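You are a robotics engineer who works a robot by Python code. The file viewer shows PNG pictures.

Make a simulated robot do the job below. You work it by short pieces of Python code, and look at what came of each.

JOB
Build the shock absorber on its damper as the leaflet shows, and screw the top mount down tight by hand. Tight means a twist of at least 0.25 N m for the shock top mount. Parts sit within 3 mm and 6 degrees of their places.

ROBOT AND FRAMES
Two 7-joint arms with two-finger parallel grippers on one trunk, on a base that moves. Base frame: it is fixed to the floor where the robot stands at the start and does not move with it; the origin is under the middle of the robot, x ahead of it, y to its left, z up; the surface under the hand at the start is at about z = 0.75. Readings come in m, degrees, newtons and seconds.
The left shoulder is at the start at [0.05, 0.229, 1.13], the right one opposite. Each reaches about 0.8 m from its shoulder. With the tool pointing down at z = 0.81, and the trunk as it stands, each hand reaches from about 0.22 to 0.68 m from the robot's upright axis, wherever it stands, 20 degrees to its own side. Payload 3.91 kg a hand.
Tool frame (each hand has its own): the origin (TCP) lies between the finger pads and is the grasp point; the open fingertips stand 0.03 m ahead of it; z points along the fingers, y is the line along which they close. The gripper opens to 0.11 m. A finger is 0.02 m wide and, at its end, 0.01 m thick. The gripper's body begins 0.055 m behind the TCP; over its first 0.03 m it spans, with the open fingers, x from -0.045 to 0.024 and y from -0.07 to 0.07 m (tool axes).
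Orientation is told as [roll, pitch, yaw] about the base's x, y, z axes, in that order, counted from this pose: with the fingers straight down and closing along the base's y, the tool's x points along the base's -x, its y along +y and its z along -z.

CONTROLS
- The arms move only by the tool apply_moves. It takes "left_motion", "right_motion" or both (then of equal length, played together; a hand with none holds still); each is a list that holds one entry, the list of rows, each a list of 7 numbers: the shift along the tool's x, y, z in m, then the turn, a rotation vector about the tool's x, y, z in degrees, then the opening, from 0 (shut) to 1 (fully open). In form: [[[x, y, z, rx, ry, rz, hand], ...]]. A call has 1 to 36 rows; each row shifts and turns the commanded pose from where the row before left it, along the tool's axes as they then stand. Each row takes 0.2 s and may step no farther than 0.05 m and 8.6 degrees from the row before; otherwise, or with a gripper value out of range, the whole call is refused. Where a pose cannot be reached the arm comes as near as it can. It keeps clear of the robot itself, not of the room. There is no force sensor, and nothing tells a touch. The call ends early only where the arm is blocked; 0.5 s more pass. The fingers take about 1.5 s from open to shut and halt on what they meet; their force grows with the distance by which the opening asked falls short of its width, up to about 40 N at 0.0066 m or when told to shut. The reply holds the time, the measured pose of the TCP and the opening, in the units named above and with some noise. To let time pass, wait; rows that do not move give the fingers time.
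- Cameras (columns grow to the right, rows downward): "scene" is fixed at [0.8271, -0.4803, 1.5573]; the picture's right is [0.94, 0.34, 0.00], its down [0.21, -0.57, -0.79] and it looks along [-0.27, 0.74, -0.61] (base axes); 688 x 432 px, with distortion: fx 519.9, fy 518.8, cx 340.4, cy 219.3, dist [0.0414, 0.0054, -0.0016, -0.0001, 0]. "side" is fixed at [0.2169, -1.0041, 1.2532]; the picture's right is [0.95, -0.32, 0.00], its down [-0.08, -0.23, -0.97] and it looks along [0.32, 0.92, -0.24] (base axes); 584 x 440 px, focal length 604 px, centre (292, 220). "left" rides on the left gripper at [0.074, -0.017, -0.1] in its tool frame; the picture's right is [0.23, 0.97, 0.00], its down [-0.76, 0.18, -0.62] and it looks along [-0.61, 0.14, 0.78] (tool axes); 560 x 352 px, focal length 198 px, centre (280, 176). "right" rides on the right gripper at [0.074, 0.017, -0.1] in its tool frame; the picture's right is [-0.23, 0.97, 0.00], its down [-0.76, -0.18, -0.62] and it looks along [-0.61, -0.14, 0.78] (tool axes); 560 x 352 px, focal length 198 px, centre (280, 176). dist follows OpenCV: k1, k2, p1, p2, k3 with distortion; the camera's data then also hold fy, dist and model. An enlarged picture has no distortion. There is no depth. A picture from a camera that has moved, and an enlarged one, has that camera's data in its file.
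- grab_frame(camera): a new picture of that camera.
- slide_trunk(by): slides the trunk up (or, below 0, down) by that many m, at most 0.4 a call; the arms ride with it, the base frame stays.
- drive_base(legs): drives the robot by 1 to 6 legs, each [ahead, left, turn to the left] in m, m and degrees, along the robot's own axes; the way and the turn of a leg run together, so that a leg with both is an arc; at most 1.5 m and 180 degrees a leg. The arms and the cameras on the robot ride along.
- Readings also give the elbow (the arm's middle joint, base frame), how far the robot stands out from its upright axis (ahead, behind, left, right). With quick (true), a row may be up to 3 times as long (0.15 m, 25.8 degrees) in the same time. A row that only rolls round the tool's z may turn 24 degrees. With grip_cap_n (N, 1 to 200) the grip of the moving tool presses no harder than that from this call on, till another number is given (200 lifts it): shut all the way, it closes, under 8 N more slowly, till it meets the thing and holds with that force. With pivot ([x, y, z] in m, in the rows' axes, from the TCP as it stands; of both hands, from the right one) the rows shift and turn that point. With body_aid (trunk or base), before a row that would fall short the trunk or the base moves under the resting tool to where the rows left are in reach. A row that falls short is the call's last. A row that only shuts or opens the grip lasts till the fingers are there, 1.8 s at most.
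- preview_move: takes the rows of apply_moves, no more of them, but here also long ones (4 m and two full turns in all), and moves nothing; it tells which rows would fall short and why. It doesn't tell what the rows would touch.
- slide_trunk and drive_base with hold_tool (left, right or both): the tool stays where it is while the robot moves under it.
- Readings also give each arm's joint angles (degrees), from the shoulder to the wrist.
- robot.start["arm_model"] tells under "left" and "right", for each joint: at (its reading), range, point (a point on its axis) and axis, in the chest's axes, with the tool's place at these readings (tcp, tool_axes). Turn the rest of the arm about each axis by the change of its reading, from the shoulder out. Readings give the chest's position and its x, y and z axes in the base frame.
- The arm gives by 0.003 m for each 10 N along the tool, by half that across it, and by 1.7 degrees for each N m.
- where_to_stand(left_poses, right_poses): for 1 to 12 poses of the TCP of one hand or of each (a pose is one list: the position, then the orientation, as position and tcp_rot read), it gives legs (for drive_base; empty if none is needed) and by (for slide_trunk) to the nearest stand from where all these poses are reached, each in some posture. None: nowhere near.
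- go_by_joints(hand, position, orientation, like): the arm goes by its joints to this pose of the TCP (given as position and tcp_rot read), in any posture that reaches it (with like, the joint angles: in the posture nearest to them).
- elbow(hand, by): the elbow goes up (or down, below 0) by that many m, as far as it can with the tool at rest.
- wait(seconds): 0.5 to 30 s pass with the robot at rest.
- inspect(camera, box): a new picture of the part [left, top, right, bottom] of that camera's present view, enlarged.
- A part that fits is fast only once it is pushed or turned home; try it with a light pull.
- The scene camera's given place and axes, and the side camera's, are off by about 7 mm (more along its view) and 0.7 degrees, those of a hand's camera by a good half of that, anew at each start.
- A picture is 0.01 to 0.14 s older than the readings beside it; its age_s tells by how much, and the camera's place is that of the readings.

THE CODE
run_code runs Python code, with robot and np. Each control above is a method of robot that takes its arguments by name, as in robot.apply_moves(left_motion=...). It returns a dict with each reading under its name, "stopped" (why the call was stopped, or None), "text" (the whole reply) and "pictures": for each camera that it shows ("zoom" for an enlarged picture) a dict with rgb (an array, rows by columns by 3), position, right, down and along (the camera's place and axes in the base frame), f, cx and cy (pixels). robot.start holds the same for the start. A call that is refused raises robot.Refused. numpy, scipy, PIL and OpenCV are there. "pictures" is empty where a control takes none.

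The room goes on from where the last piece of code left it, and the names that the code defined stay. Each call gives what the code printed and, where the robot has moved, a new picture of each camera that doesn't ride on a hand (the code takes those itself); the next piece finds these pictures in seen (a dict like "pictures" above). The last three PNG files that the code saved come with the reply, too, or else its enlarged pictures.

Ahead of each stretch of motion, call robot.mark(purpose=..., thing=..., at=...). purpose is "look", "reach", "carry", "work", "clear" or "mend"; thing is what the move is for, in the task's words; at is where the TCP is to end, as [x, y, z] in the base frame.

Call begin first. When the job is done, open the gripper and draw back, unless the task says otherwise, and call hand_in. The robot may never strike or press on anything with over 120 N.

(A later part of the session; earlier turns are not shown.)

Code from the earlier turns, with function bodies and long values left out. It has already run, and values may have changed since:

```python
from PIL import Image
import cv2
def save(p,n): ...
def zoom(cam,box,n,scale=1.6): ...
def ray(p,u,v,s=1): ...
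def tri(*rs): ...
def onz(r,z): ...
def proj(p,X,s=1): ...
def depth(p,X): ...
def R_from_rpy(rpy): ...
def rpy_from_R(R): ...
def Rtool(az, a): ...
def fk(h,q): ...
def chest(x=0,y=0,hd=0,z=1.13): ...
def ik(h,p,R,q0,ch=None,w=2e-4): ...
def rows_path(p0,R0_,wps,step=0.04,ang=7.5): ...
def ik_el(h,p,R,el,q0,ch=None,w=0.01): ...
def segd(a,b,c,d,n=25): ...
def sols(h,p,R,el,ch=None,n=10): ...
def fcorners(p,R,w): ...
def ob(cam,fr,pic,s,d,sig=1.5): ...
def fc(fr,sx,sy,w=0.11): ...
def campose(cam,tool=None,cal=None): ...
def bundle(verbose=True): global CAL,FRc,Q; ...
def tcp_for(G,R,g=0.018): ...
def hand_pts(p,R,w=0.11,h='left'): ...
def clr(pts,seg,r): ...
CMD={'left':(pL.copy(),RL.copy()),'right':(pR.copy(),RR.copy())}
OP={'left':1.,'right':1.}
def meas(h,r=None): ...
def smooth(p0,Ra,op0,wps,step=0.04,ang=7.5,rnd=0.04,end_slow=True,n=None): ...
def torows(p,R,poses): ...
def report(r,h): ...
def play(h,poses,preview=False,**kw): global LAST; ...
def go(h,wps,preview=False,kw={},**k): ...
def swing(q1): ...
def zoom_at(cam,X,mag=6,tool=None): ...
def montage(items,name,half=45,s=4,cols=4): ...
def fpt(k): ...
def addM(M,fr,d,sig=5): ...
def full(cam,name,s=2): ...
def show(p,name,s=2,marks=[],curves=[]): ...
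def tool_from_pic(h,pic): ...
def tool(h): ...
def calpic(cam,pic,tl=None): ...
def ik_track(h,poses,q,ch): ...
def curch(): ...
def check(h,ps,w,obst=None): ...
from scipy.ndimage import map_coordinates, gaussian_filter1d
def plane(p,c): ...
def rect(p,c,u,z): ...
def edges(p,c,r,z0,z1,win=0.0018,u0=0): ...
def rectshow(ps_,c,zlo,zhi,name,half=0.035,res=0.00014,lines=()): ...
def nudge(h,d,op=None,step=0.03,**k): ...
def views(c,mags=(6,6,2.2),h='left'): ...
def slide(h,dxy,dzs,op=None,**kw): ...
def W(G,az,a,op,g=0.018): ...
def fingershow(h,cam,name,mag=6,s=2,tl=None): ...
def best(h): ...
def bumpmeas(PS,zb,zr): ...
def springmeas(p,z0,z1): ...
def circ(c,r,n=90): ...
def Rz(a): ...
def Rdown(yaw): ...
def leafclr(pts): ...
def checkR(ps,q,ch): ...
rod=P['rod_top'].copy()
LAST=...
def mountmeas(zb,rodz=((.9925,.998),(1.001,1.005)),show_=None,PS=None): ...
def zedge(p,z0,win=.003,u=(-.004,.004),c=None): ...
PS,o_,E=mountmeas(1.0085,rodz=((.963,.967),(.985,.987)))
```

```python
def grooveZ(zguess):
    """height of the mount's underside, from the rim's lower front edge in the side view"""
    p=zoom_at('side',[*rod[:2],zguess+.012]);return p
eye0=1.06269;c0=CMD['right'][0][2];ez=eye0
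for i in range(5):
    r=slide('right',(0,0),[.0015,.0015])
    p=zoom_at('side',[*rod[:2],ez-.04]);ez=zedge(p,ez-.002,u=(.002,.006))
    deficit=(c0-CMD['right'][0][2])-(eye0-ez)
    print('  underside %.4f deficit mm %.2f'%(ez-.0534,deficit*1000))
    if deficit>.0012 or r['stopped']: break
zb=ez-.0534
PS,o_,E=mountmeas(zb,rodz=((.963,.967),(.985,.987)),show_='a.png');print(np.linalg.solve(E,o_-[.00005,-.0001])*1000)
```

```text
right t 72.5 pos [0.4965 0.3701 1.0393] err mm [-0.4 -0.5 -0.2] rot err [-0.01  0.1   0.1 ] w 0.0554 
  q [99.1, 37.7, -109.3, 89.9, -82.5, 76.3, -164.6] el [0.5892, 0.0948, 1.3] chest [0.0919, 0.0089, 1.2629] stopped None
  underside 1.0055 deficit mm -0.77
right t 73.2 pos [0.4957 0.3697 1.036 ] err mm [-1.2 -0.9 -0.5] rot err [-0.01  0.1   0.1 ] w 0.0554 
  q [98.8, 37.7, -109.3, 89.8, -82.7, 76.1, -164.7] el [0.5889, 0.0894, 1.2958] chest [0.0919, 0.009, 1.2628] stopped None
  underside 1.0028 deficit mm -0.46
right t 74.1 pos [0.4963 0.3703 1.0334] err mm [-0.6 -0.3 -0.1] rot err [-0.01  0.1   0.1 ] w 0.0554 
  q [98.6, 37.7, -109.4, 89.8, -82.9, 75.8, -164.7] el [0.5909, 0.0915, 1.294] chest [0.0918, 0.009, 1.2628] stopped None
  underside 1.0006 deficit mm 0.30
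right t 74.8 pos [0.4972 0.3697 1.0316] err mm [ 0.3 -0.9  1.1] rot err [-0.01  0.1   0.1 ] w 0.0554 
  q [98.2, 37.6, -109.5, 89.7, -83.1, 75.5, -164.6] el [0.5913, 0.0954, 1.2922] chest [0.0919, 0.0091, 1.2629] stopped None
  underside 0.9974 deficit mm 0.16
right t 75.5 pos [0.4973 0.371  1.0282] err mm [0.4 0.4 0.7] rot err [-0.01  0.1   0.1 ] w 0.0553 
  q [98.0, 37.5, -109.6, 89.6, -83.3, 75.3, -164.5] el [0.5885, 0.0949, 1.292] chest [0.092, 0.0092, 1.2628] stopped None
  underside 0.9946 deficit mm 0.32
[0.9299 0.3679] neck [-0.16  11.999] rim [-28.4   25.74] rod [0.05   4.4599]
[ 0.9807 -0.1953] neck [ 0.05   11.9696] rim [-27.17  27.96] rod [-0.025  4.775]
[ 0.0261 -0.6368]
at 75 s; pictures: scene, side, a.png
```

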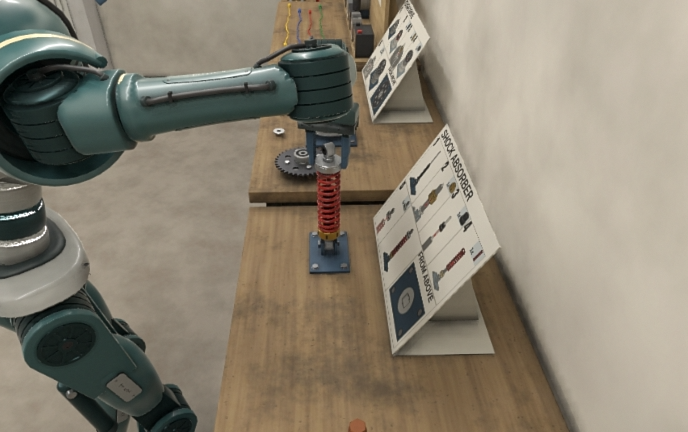

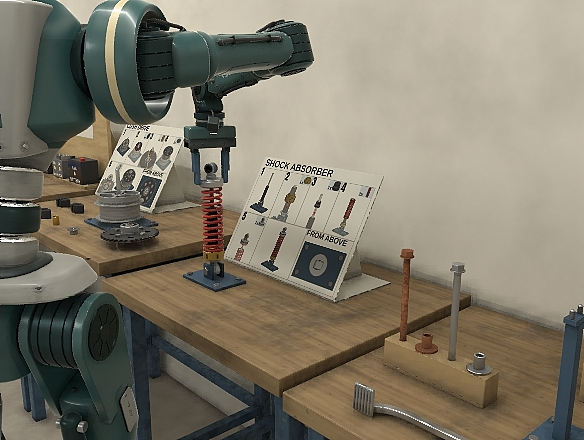

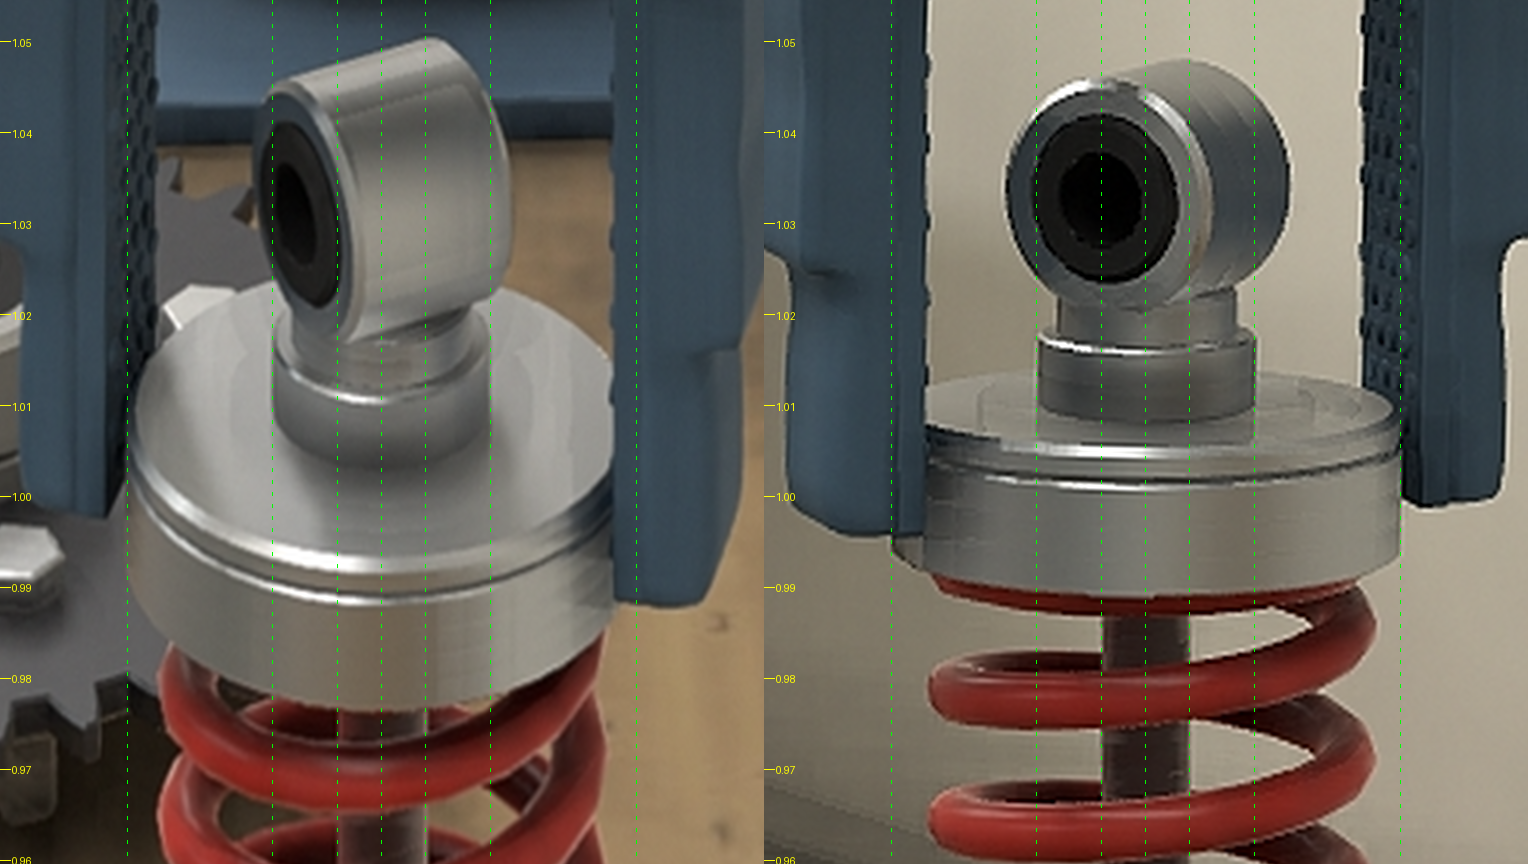

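```python
for i in range(4):
    r=slide('right',(0,0),[.001,.0015])
    p=zoom_at('side',[*rod[:2],ez-.04]);ez=zedge(p,ez-.0015,u=(.002,.006))
    deficit=(c0-CMD['right'][0][2])-(eye0-ez)
    print('  underside %.4f deficit mm %.2f'%(ez-.0534,deficit*1000))
    if deficit>.0014 or r['stopped']: break
zb=ez-.0534
PS,o_,E=mountmeas(zb,rodz=((.963,.967),(.970,.972)),show_='a.png');print(np.linalg.solve(E,o_-[.00005,-.0001])*1000)
```

```text
right t 76.1 pos [0.4975 0.3711 1.0262] err mm [0.6 0.5 1.2] rot err [ 0.21 -0.08 -0.1 ] w 0.0555 
  q [97.8, 37.4, -109.7, 89.6, -83.6, 75.1, -164.4] el [0.5898, 0.0958, 1.2886] chest [0.0918, 0.0088, 1.2629] stopped None
  underside 0.9932 deficit mm 1.41
[0.9299 0.3679] neck [ 0.035 11.954] rim [-26.72  25.8 ] rod [-0.025   4.5349]
[ 0.9807 -0.1953] neck [-0.025  11.8946] rim [-27.32  27.93] rod [-0.04  4.88]
[ 0.0455 -0.1557]
at 76 s; pictures: scene, side, a.png
```

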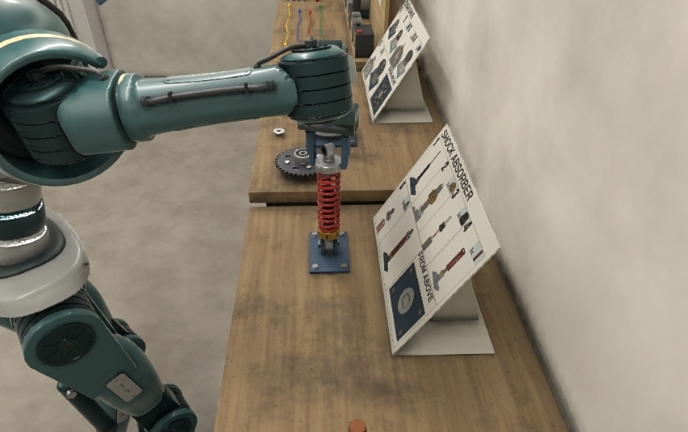

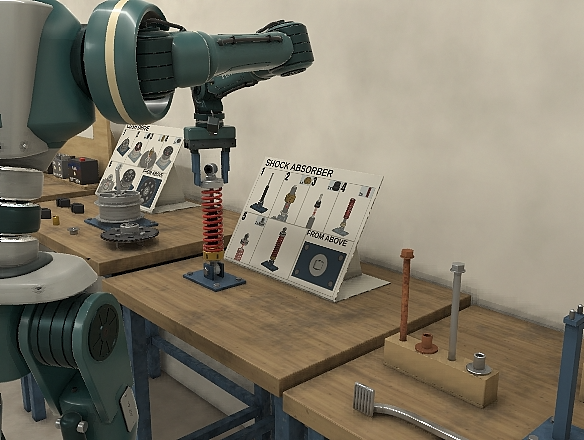

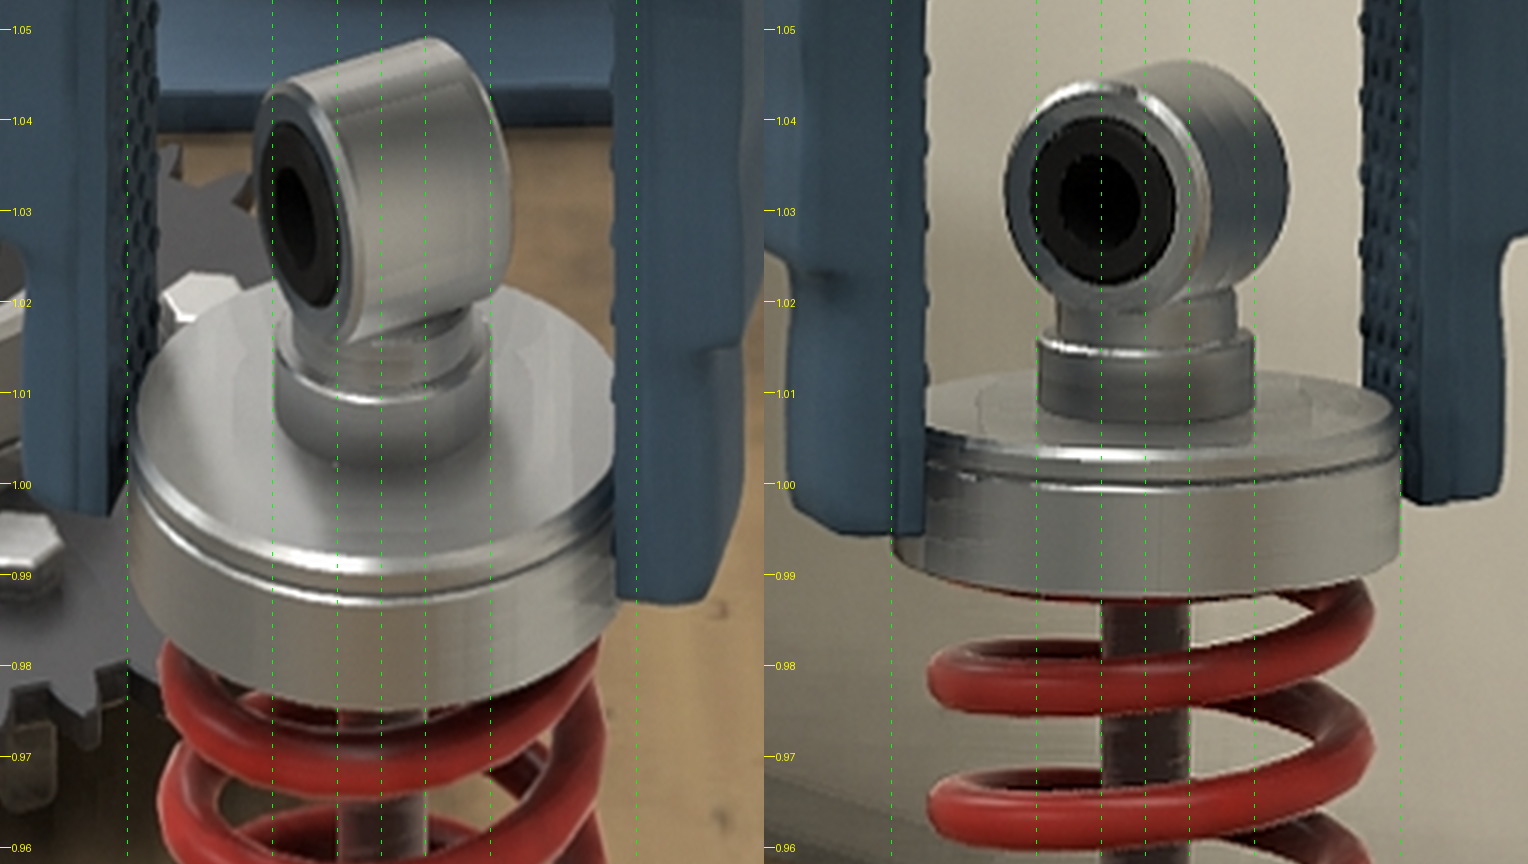

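```python
def underside(zg,p=None):
    p=p or zoom_at('side',[*rod[:2],zg+.01]);e,D=plane(p,rod);cz=p['position'][2];vals=[]
    for u in (-.014,-.011,-.008,-.002,.002,.008,.011,.014):
        dep=np.sqrt(.028**2-u**2);k=D/(D-dep)
        zf=zedge(p,cz+(zg-cz)*k,win=.0022,u=(u*k-.001,u*k+.001));vals.append(cz+(zf-cz)/k)
    return float(np.median(vals)),np.round(np.array(vals)*1000,1)
print(underside(.993,PS[1]))
TURN=0
def roll(deg,step=20,dz=0,op=None,**kw):
    """clockwise from above = positive about the tool's z"""
    global LAST
    p,R=CMD['right'];op=OP['right'] if op is None else op
    n=int(np.ceil(abs(deg)/step));rows=[]
    if dz: rows.append([0,0,float(dz),0,0,float(np.sign(deg)*min(8,abs(deg))),op]);rest=deg-rows[0][5];n=int(np.ceil(abs(rest)/step))
    else: rest=deg
    rows+=[[0,0,0,0,0,float(rest/n),op]]*n
    r=robot.apply_moves(right_motion=[rows],**kw);LAST=r
    CMD['right']=(p+R[:,2]*dz,R@Rz(deg));OP['right']=op;report(r,'right')
    if r['stopped']: print(r['text'])
    return r
robot.mark(purpose='work',thing='shock top mount',at=CMD['right'][0].tolist())
H0=zoom_at('right',[*rod[:2],1.01],3.5)
r=roll(90,step=14,dz=.0005,grip_cap_n=18)
print(underside(.9928))
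PS,o_,E=mountmeas(.9928,rodz=(None,None),show_='a.png')
H1=zoom_at('right',[*rod[:2],1.01],3.5);Image.fromarray(np.hstack([H0['rgb'],H1['rgb']])).save('b.png')
```

```text
(0.9922248503224738, array([992.2, 992. , 992.1, 992.8, 992.9, 992.2, 992.3, 992.3]))
right t 78.2 pos [0.4973 0.3713 1.0258] err mm [0.4 0.7 1.3] rot err [ 0.04 -0.3  -0.1 ] w 0.0554 
  q [100.0, 36.6, -112.8, 89.5, -81.7, 73.4, -74.3] el [0.5875, 0.0949, 1.3004] chest [0.0916, 0.0096, 1.2614] stopped None
(0.9922161934126018, array([992.2, 992. , 991.9, 992.6, 992.5, 992.2, 992.3, 992.3]))
[0.9299 0.3679] neck [-0.3399 12.3589] rim [-28.1   27.93] rod [nan nan]
[ 0.9807 -0.1953] neck [-0.9549 11.1146] rim [-28.04  27.87] rod [nan nan]
at 78 s; pictures: scene, side, a.png, b.png
```

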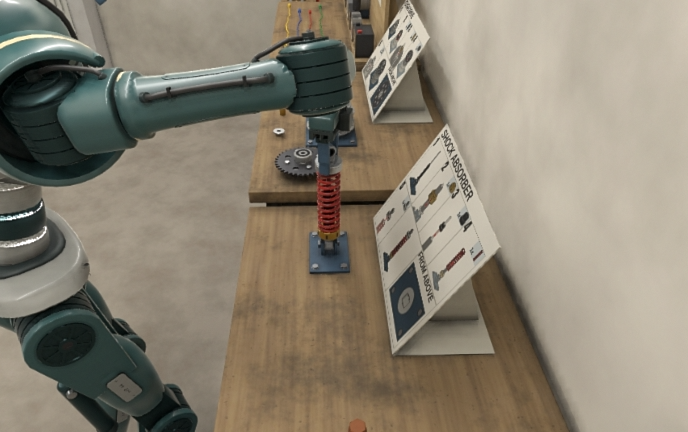

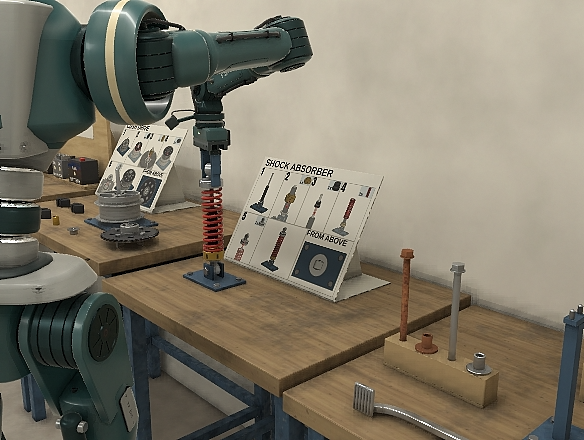

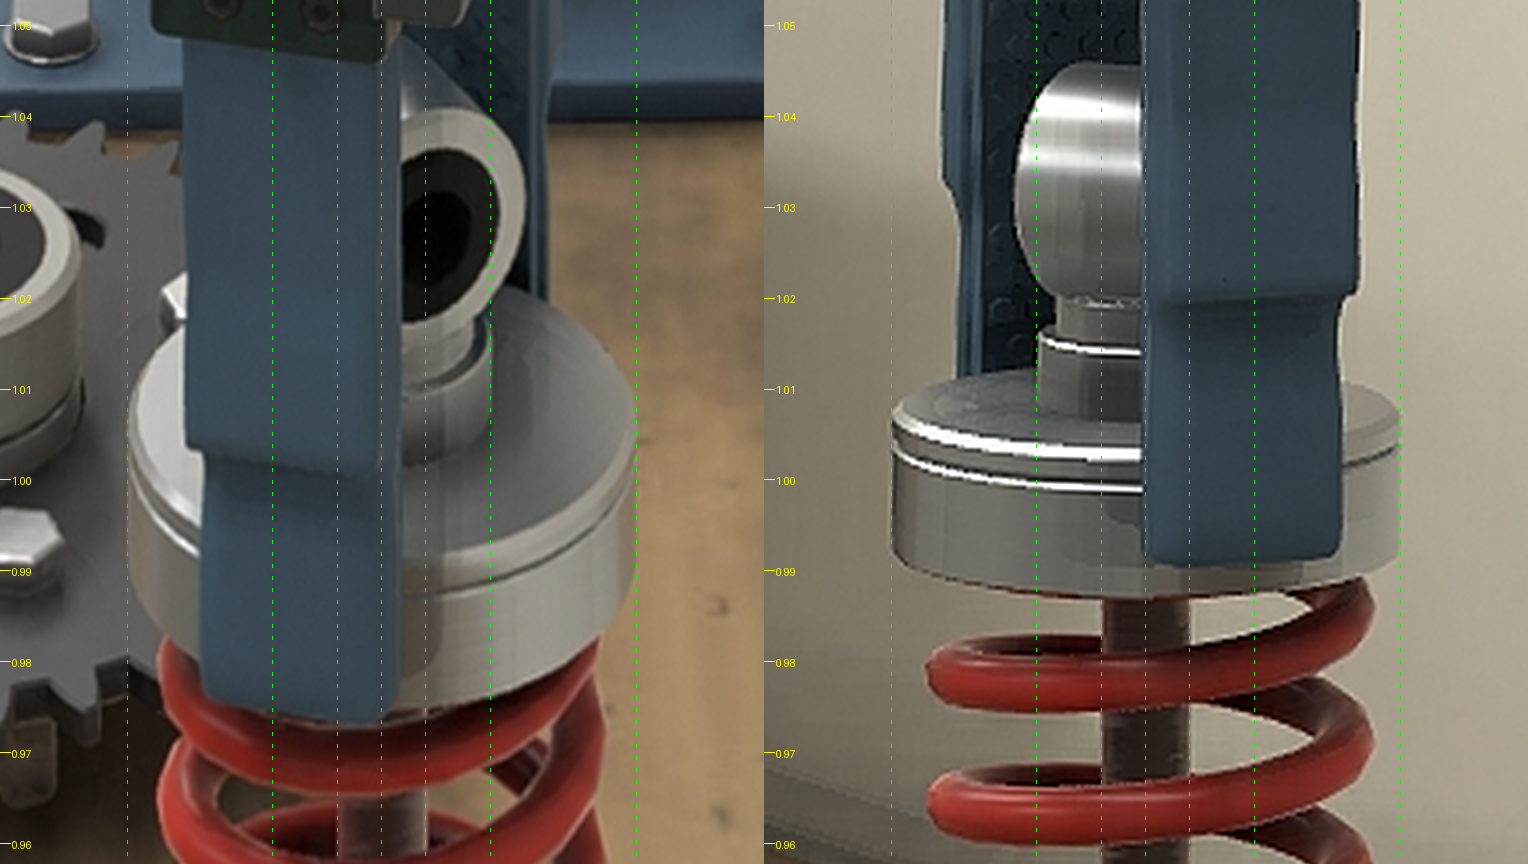

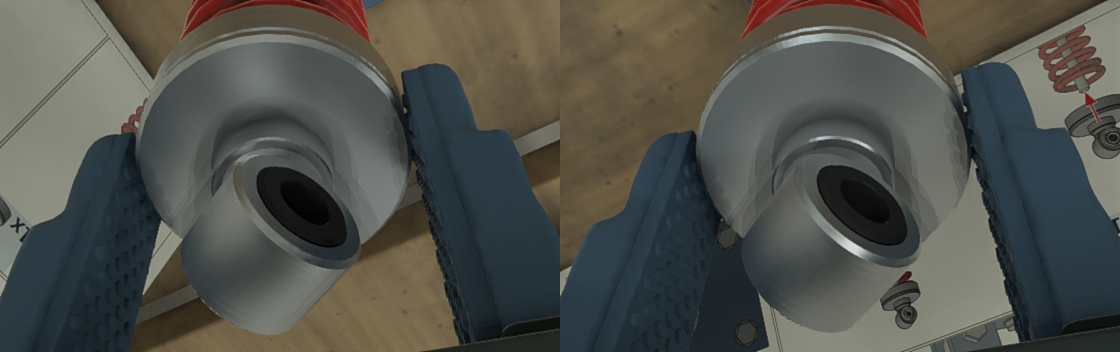

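```python
r=roll(120,step=20,dz=.0003)
print(underside(.992))
if not r['stopped']:
    r=roll(118,step=20,dz=.0003)
    print(underside(.9915))
PS,o_,E=mountmeas(.992,rodz=(None,None),show_='a.png')
H1=zoom_at('right',[*rod[:2],1.01],3.5);Image.fromarray(np.hstack([H0['rgb'],H1['rgb']])).save('b.png')
```

```text
right t 79.9 pos [0.4968 0.3708 1.026 ] err mm [-0.1  0.2  1.8] rot err [ 0.2 -0.3  0.1] w 0.0554 
  q [103.7, 35.0, -119.2, 89.5, -78.1, 69.3, 44.8] el [0.5831, 0.0994, 1.318] chest [0.0914, 0.0094, 1.2651] stopped None
(0.991887142639069, array([992. , 991.8, 992. , 991.8, 992.1, 991.9, 991.8, 991.8]))
right t 81.8 pos [0.4968 0.3709 1.0262] err mm [-0.1  0.3  2.3] rot err [ 0.11 -0.3  -0.1 ] w 0.0554 
  q [108.9, 31.7, -128.2, 89.2, -71.9, 63.4, 161.2] el [0.5695, 0.1092, 1.344] chest [0.0918, 0.0101, 1.2675] stopped None
(0.9915049187374434, array([991.5, 991.5, 991.4, 991.6, 991.7, 991.4, 991.5, 991.5]))
[0.9299 0.3679] neck [ 0.035 11.954] rim [-27.77  28.05] rod [nan nan]
[ 0.9807 -0.1953] neck [ 0.635  11.4746] rim [-25.91  27.84] rod [nan nan]
at 82 s; pictures: scene, side, a.png, b.png
```

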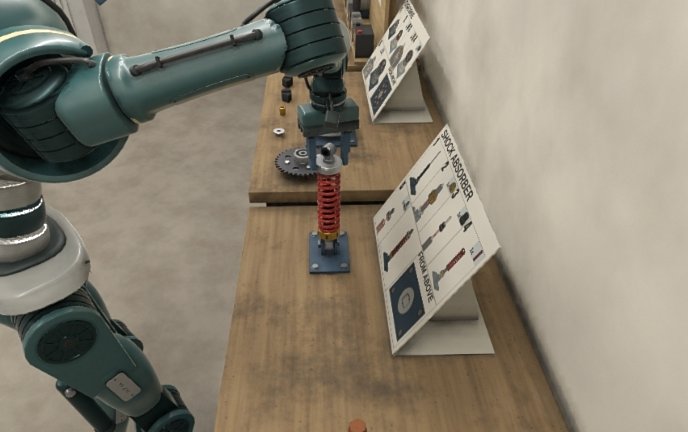

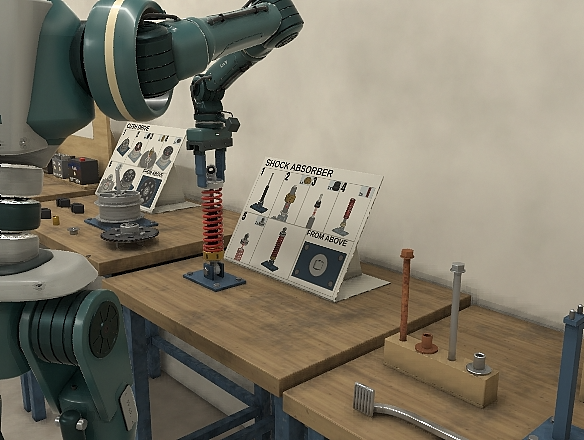

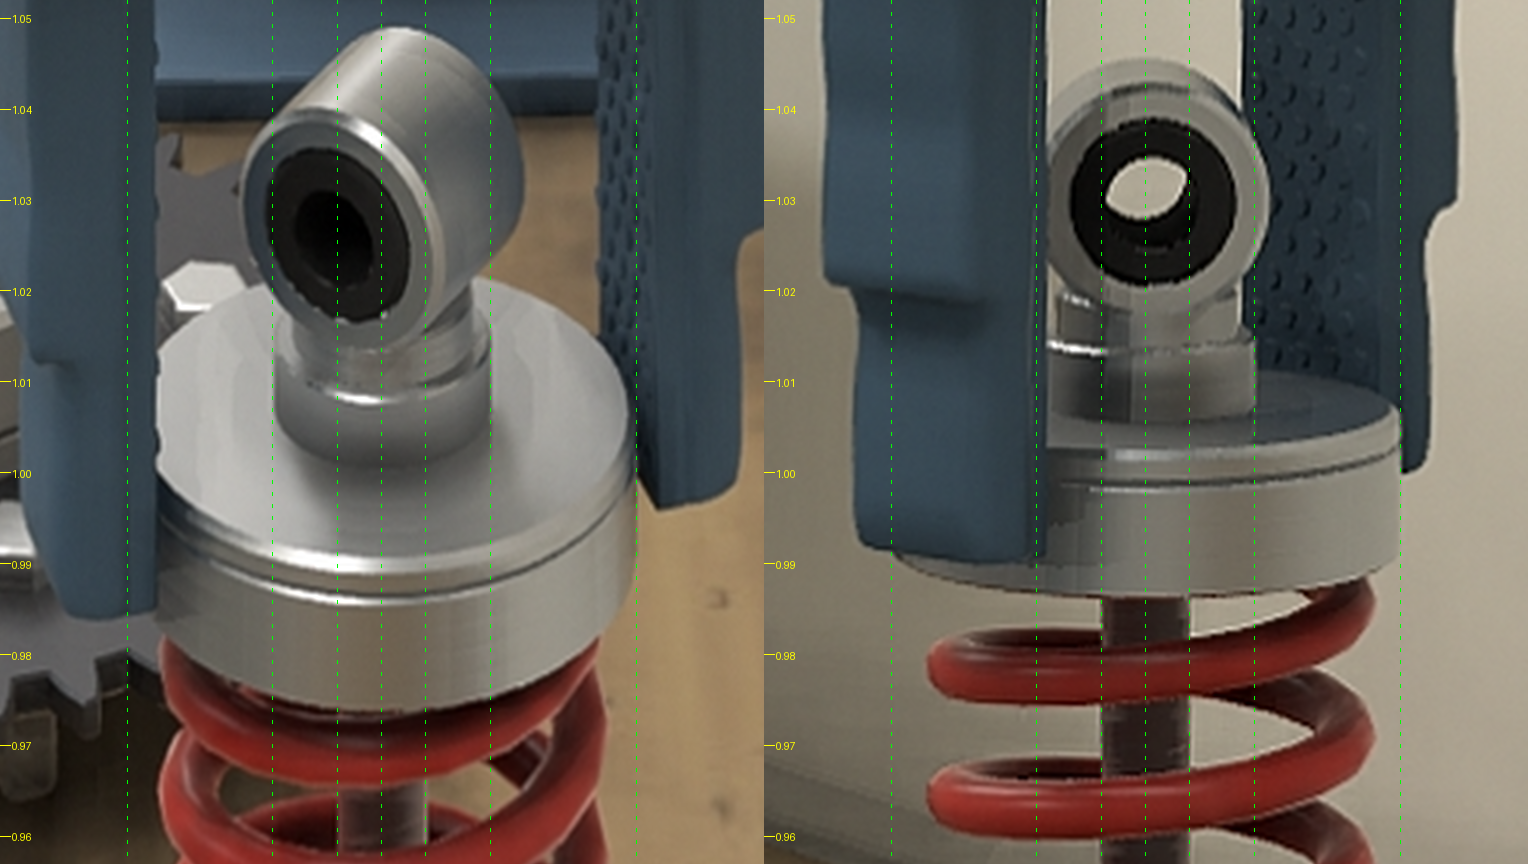

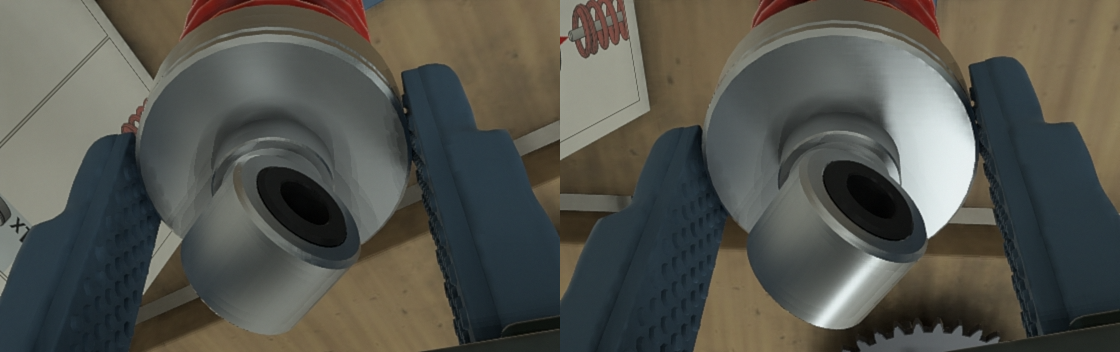

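```python
def hz(): return robot.inspect(camera='right',box=[200,90,360,200])['pictures']['zoom']
def darkc(p):
    g=p['rgb'].astype(float);m=((g.max(2)<48)&(np.abs(g[...,2]-g[...,0])<9)).astype(np.uint8);m[:,:150]=0;m[:,420:]=0;m[:110]=0
    n,lab,st,ce=cv2.connectedComponentsWithStats(m)
    if n<2: return np.array([np.nan,np.nan]),0
    i=1+np.argmax(st[1:,4]);return ce[i],int(st[i,4])
def rewind(deg,cap,dz=0.):
    global LAST
    p,R=CMD['right'];n=int(np.ceil(deg/23.9))
    rows=[[0,0,0,0,0,0,.62]]+[[0,0,0,0,0,-deg/n,.62]]*n
    if dz: rows+=[[0,0,float(dz),0,0,0,.62]]
    rows+=[[0,0,0,0,0,0,0]]
    r=robot.apply_moves(right_motion=[rows],grip_cap_n=cap);LAST=r
    CMD['right']=(p+R[:,2]*dz,R@Rz(-deg));OP['right']=0;report(r,'right')
    if r['stopped']: print(r['text'])
    return r
n=14;print(robot.preview_move(right_motion=[[[0,0,0,0,0,-324/n,.62]]*n])['text'])
EYE=82.5  # heading of the eye's axis
r=rewind(324,15)
if not r['stopped']:
    Ha=hz();print(underside(.9915),darkc(Ha))
    r=roll(72,step=18,dz=.0002);Hb=hz();print(underside(.9913),darkc(Hb))
    Image.fromarray(np.hstack([Ha['rgb'],Hb['rgb']])).save('b.png')
```

```text
every row is in reach
right t 87.6 pos [0.4969 0.3699 1.0241] err mm [ 0.  -0.7  0.2] rot err [ 0.11 -0.19  0.1 ] w 0.0547 
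  q [97.7, 37.3, -110.5, 89.6, -83.8, 74.3, -160.4] el [0.5914, 0.0968, 1.2938] chest [0.0913, 0.01, 1.2655] stopped None
(0.9914460117764231, array([991.4, 991.4, 991.4, 991.6, 991.7, 991.4, 991.5, 991.5])) (array([255.7455, 238.5833]), 4708)
right t 89.0 pos [0.4964 0.3711 1.024 ] err mm [-0.5  0.5  0.3] rot err [-0.11 -0.26  0.1 ] w 0.0547 
  q [99.5, 36.4, -113.1, 89.4, -82.1, 73.0, -88.5] el [0.5881, 0.0973, 1.3002] chest [0.0912, 0.01, 1.2651] stopped None
(0.991172543034047, array([991.1, 991.2, 991.2, 991.5, 991.2, 991.3, 991.2, 991.2])) (array([255.5145, 239.1863]), 4783)
at 89 s; pictures: scene, side, b.png
```

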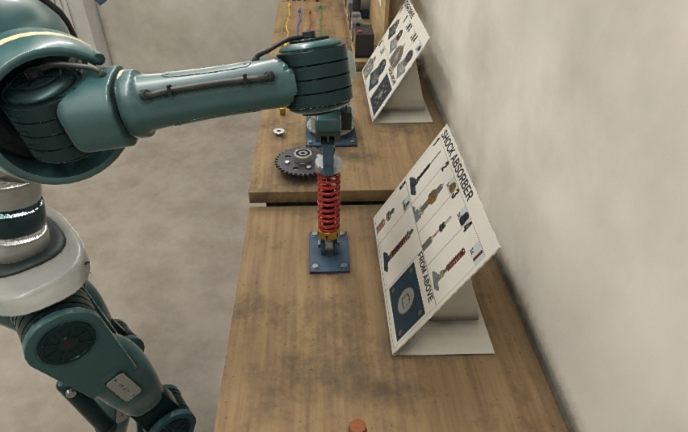

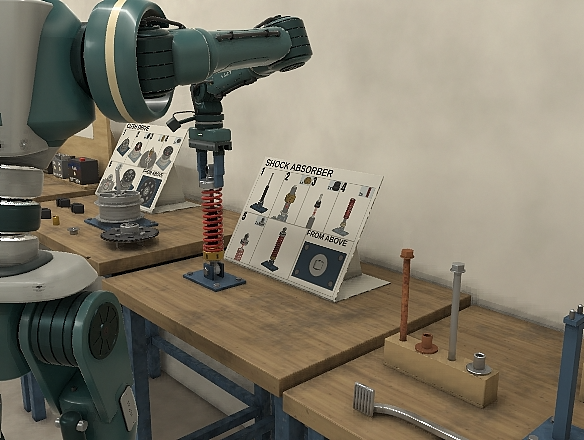

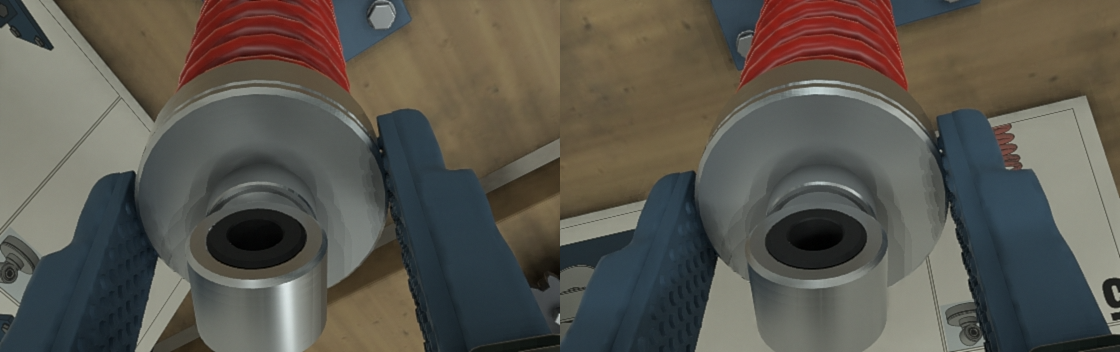

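```python
EYE-=72
def stroke(segs,zg):
    global EYE,Ha,Hb
    Ha=hz();c0,_=darkc(Ha)
    for s in segs:
        r=roll(s,step=20,dz=.0002);EYE-=s;Hb=hz();c1,a=darkc(Hb);zg,_=underside(zg-s/360*.001)
        print('  eye',EYE,'underside %.4f'%zg,'bush shift px',c1-c0,a)
        if r['stopped'] or np.linalg.norm(c1-c0)>3.5: break
    Image.fromarray(np.hstack([Ha['rgb'],Hb['rgb']])).save('b.png');return zg
zg=stroke([180,76],.9912)
PS,o_,E=mountmeas(.990,rodz=(None,None),show_='a.png')
```

```text
right t 91.5 pos [0.4975 0.3708 1.0229] err mm [ 0.6  0.2 -0.6] rot err [ 0.11 -0.28 -0.4 ] w 0.0547 
  q [105.6, 34.1, -122.1, 89.5, -76.2, 67.5, 90.7] el [0.5802, 0.1009, 1.3234] chest [0.0911, 0.0101, 1.2629] stopped None
  eye -169.5 underside 0.9906 bush shift px [ 0.1146 -1.9481] 4640
right t 92.8 pos [0.4967 0.3702 1.0237] err mm [-0.2 -0.4  0.4] rot err [-0.16 -0.11  0.1 ] w 0.0547 
  q [108.8, 32.1, -127.5, 89.4, -72.3, 64.1, 165.2] el [0.5732, 0.109, 1.3397] chest [0.093, 0.0094, 1.2629] stopped None
  eye -245.5 underside 0.9903 bush shift px [-0.547  -1.3954] 4728
[0.9299 0.3679] neck [ 0.05  11.969] rim [-28.37  27.87] rod [nan nan]
[ 0.9807 -0.1953] neck [ 0.035  11.9546] rim [-27.14  27.84] rod [nan nan]
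at 93 s; pictures: scene, side, b.png, a.png
```

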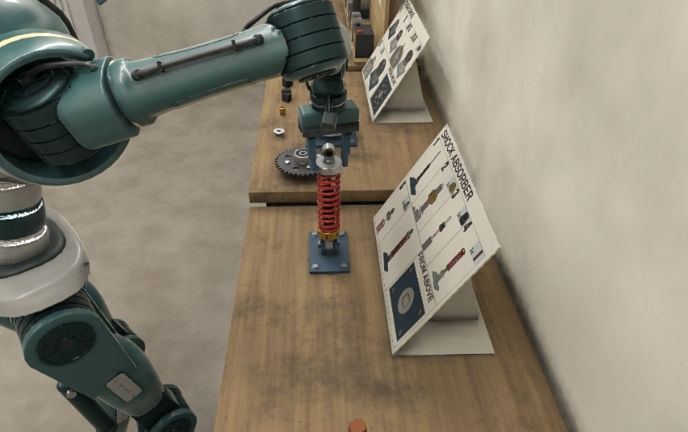

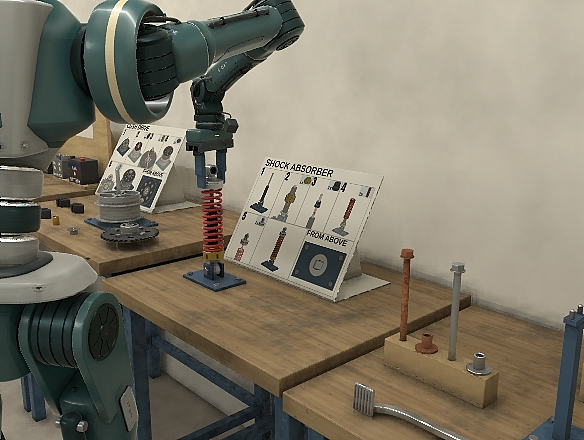

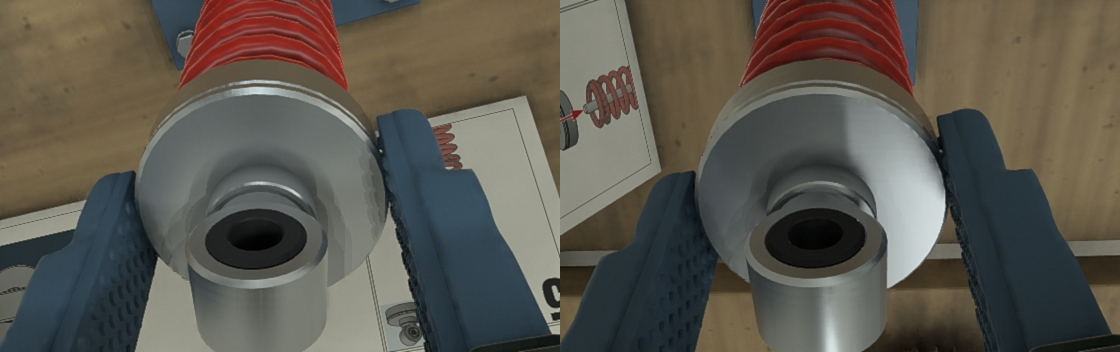

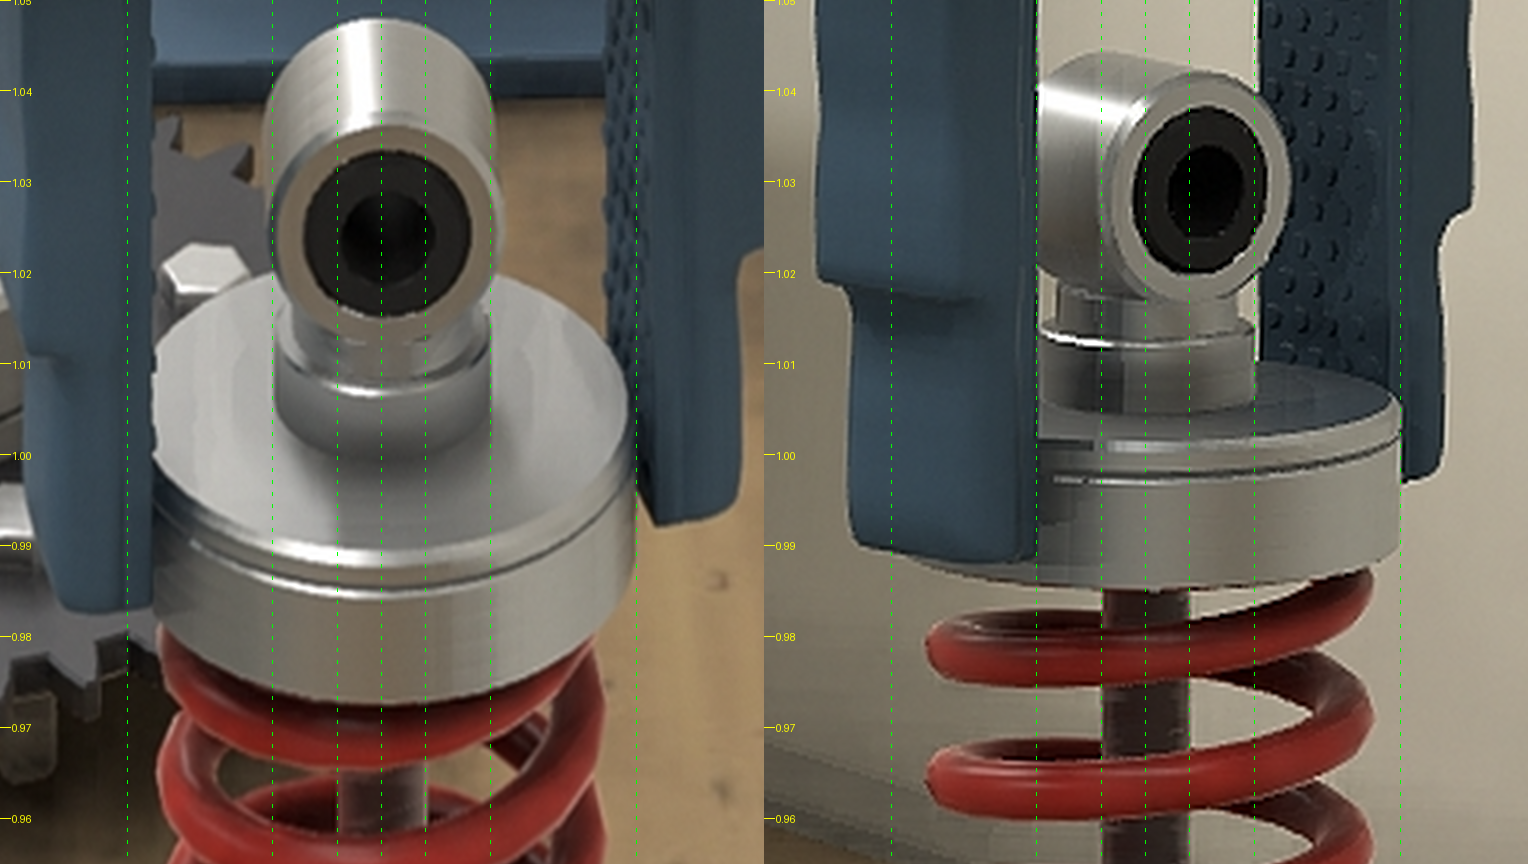

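```python
r=rewind(328,15,dz=.0005)
if not r['stopped']:
    zg=stroke([102,180,46],.9903)
    PS,o_,E=mountmeas(.989,rodz=(None,None),show_='a.png')
```

```text
right t 98.1 pos [0.4977 0.37   1.0236] err mm [ 0.8 -0.6  0.8] rot err [ 0.31 -0.18 -0.  ] w 0.0556 
  q [96.2, 37.8, -108.6, 89.9, -85.3, 75.1, -160.0] el [0.5925, 0.091, 1.2899] chest [0.0925, 0.011, 1.2669] stopped None
right t 99.8 pos [0.4954 0.3724 1.0235] err mm [-1.5  1.8  0.9] rot err [-0.02 -0.1  -0.2 ] w 0.0556 
  q [100.1, 36.3, -113.8, 89.5, -81.4, 72.6, -58.3] el [0.5863, 0.1, 1.2996] chest [0.0923, 0.0097, 1.2634] stopped None
  eye -347.5 underside 0.9894 bush shift px [ 0.1845 -0.5686] 3616
right t 102.4 pos [0.4981 0.3707 1.0226] err mm [1.2 0.1 0.2] rot err [ 0.17 -0.23 -0.3 ] w 0.0556 
  q [105.3, 34.0, -122.5, 89.4, -76.3, 66.9, 120.5] el [0.5782, 0.1045, 1.3264] chest [0.0921, 0.0084, 1.2651] stopped None
  eye -527.5 underside 0.9881 bush shift px [-0.9385 -2.6421] 3545
right t 103.5 pos [0.4977 0.3702 1.0224] err mm [ 0.8 -0.4  0.2] rot err [ 0.06 -0.08 -0.2 ] w 0.0556 
  q [108.3, 32.5, -126.9, 89.6, -72.9, 64.3, 165.7] el [0.5735, 0.105, 1.3358] chest [0.0913, 0.009, 1.2645] stopped None
  eye -573.5 underside 0.9883 bush shift px [-1.1578 -2.1425] 3565
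[0.9299 0.3679] neck [ 0.035 11.984] rim [-26.12  28.08] rod [nan nan]
[ 0.9807 -0.1953] neck [-0.175  12.2545] rim [-26.03  27.75] rod [nan nan]
at 103 s; pictures: scene, side, b.png, a.png
```

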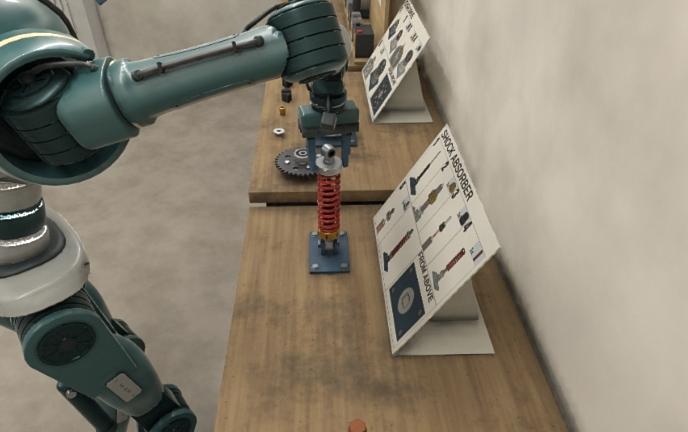

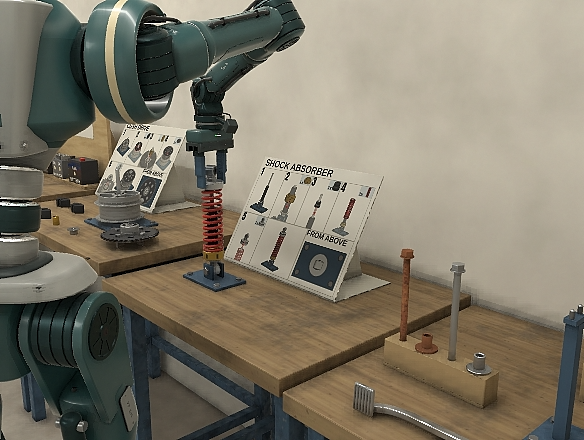

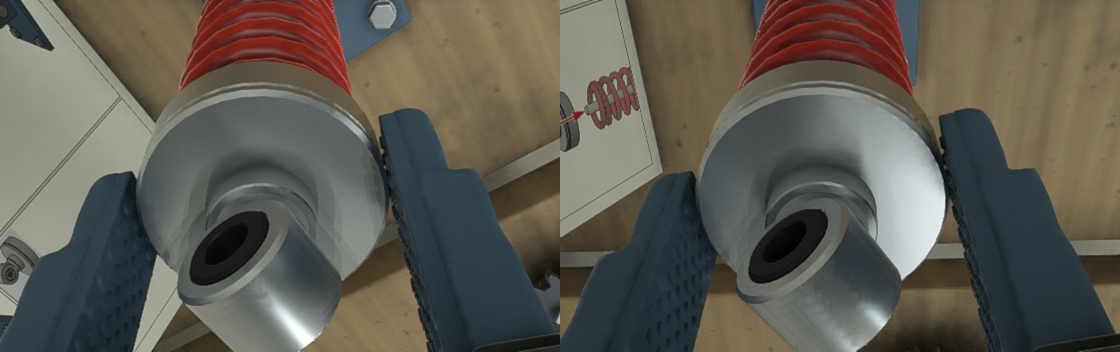

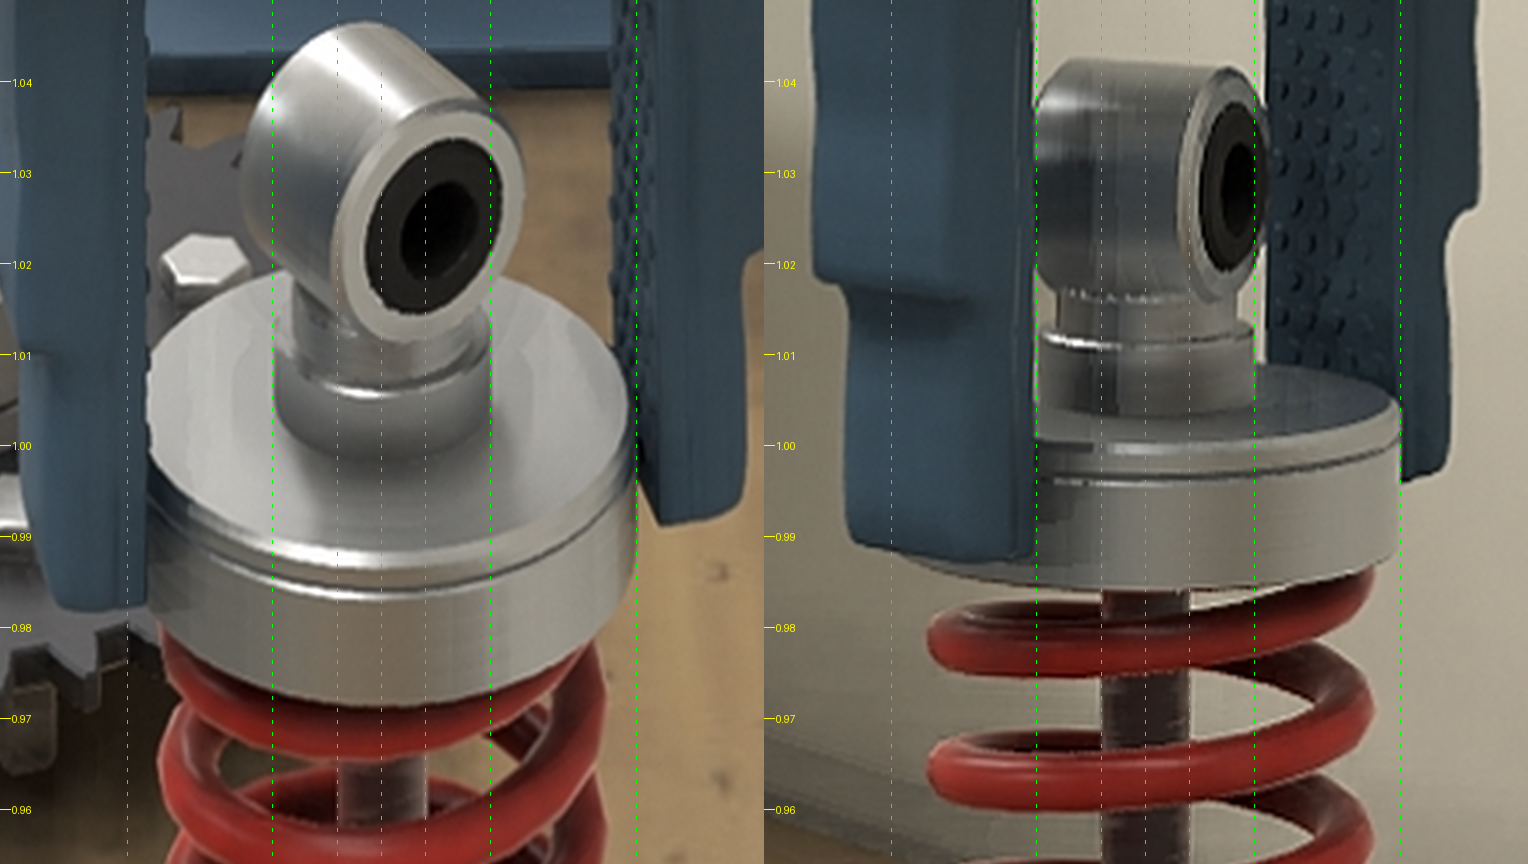

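```python
def underside(zg,p=None):
    p=p or zoom_at('side',[*rod[:2],zg+.01]);e,D=plane(p,rod);cz=p['position'][2];vals=[]
    for u in (-.017,-.014,-.011,-.008):
        dep=np.sqrt(.028**2-u**2);k=D/(D-dep)
        zf=zedge(p,cz+(zg-cz)*k,win=.001,u=(u*k-.001,u*k+.001));vals.append(cz+(zf-cz)/k)
    return float(np.median(vals)),np.round(np.array(vals)*1000,1)
print(underside(.9891))
r=rewind(328,15,dz=.0005)
if not r['stopped']:
    zg=stroke([112,22],.9891)
    PS,o_,E=mountmeas(.9885,rodz=(None,None),show_='a.png')
```

```text
(0.9891639310839285, array([989.2, 989.1, 989.3, 989. ]))
right t 109.0 pos [0.4968 0.3703 1.0222] err mm [-0.1 -0.3  0.5] rot err [ 0.01 -0.1   0.3 ] w 0.0553 
  q [97.7, 37.2, -110.5, 89.4, -83.5, 74.3, -160.7] el [0.5872, 0.0954, 1.2938] chest [0.0905, 0.0094, 1.2638] stopped None
right t 111.0 pos [0.4954 0.3704 1.0225] err mm [-1.5 -0.2  1. ] rot err [ 0.06 -0.13 -0.1 ] w 0.0553 
  q [99.8, 36.3, -113.7, 89.2, -81.5, 72.5, -48.6] el [0.5871, 0.0976, 1.2991] chest [0.0904, 0.0098, 1.2635] stopped None
  eye -685.5 underside 0.9888 bush shift px [ 0.2416 -0.0801] 1434
right t 111.9 pos [0.4955 0.3706 1.0224] err mm [-1.4  0.   1.1] rot err [-0.07 -0.08  0.1 ] w 0.0553 
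  q [100.0, 36.3, -113.9, 89.2, -81.3, 72.3, -26.9] el [0.588, 0.0996, 1.2993] chest [0.0904, 0.0098, 1.2635] stopped None
  eye -707.5 underside 0.9887 bush shift px [0.1677 0.0939] 1438
[0.9299 0.3679] neck [ 0.02  11.969] rim [-30.2   28.02] rod [nan nan]
[ 0.9807 -0.1953] neck [ 0.365  11.7146] rim [-28.01  27.75] rod [nan nan]
at 112 s; pictures: scene, side, b.png, a.png
```

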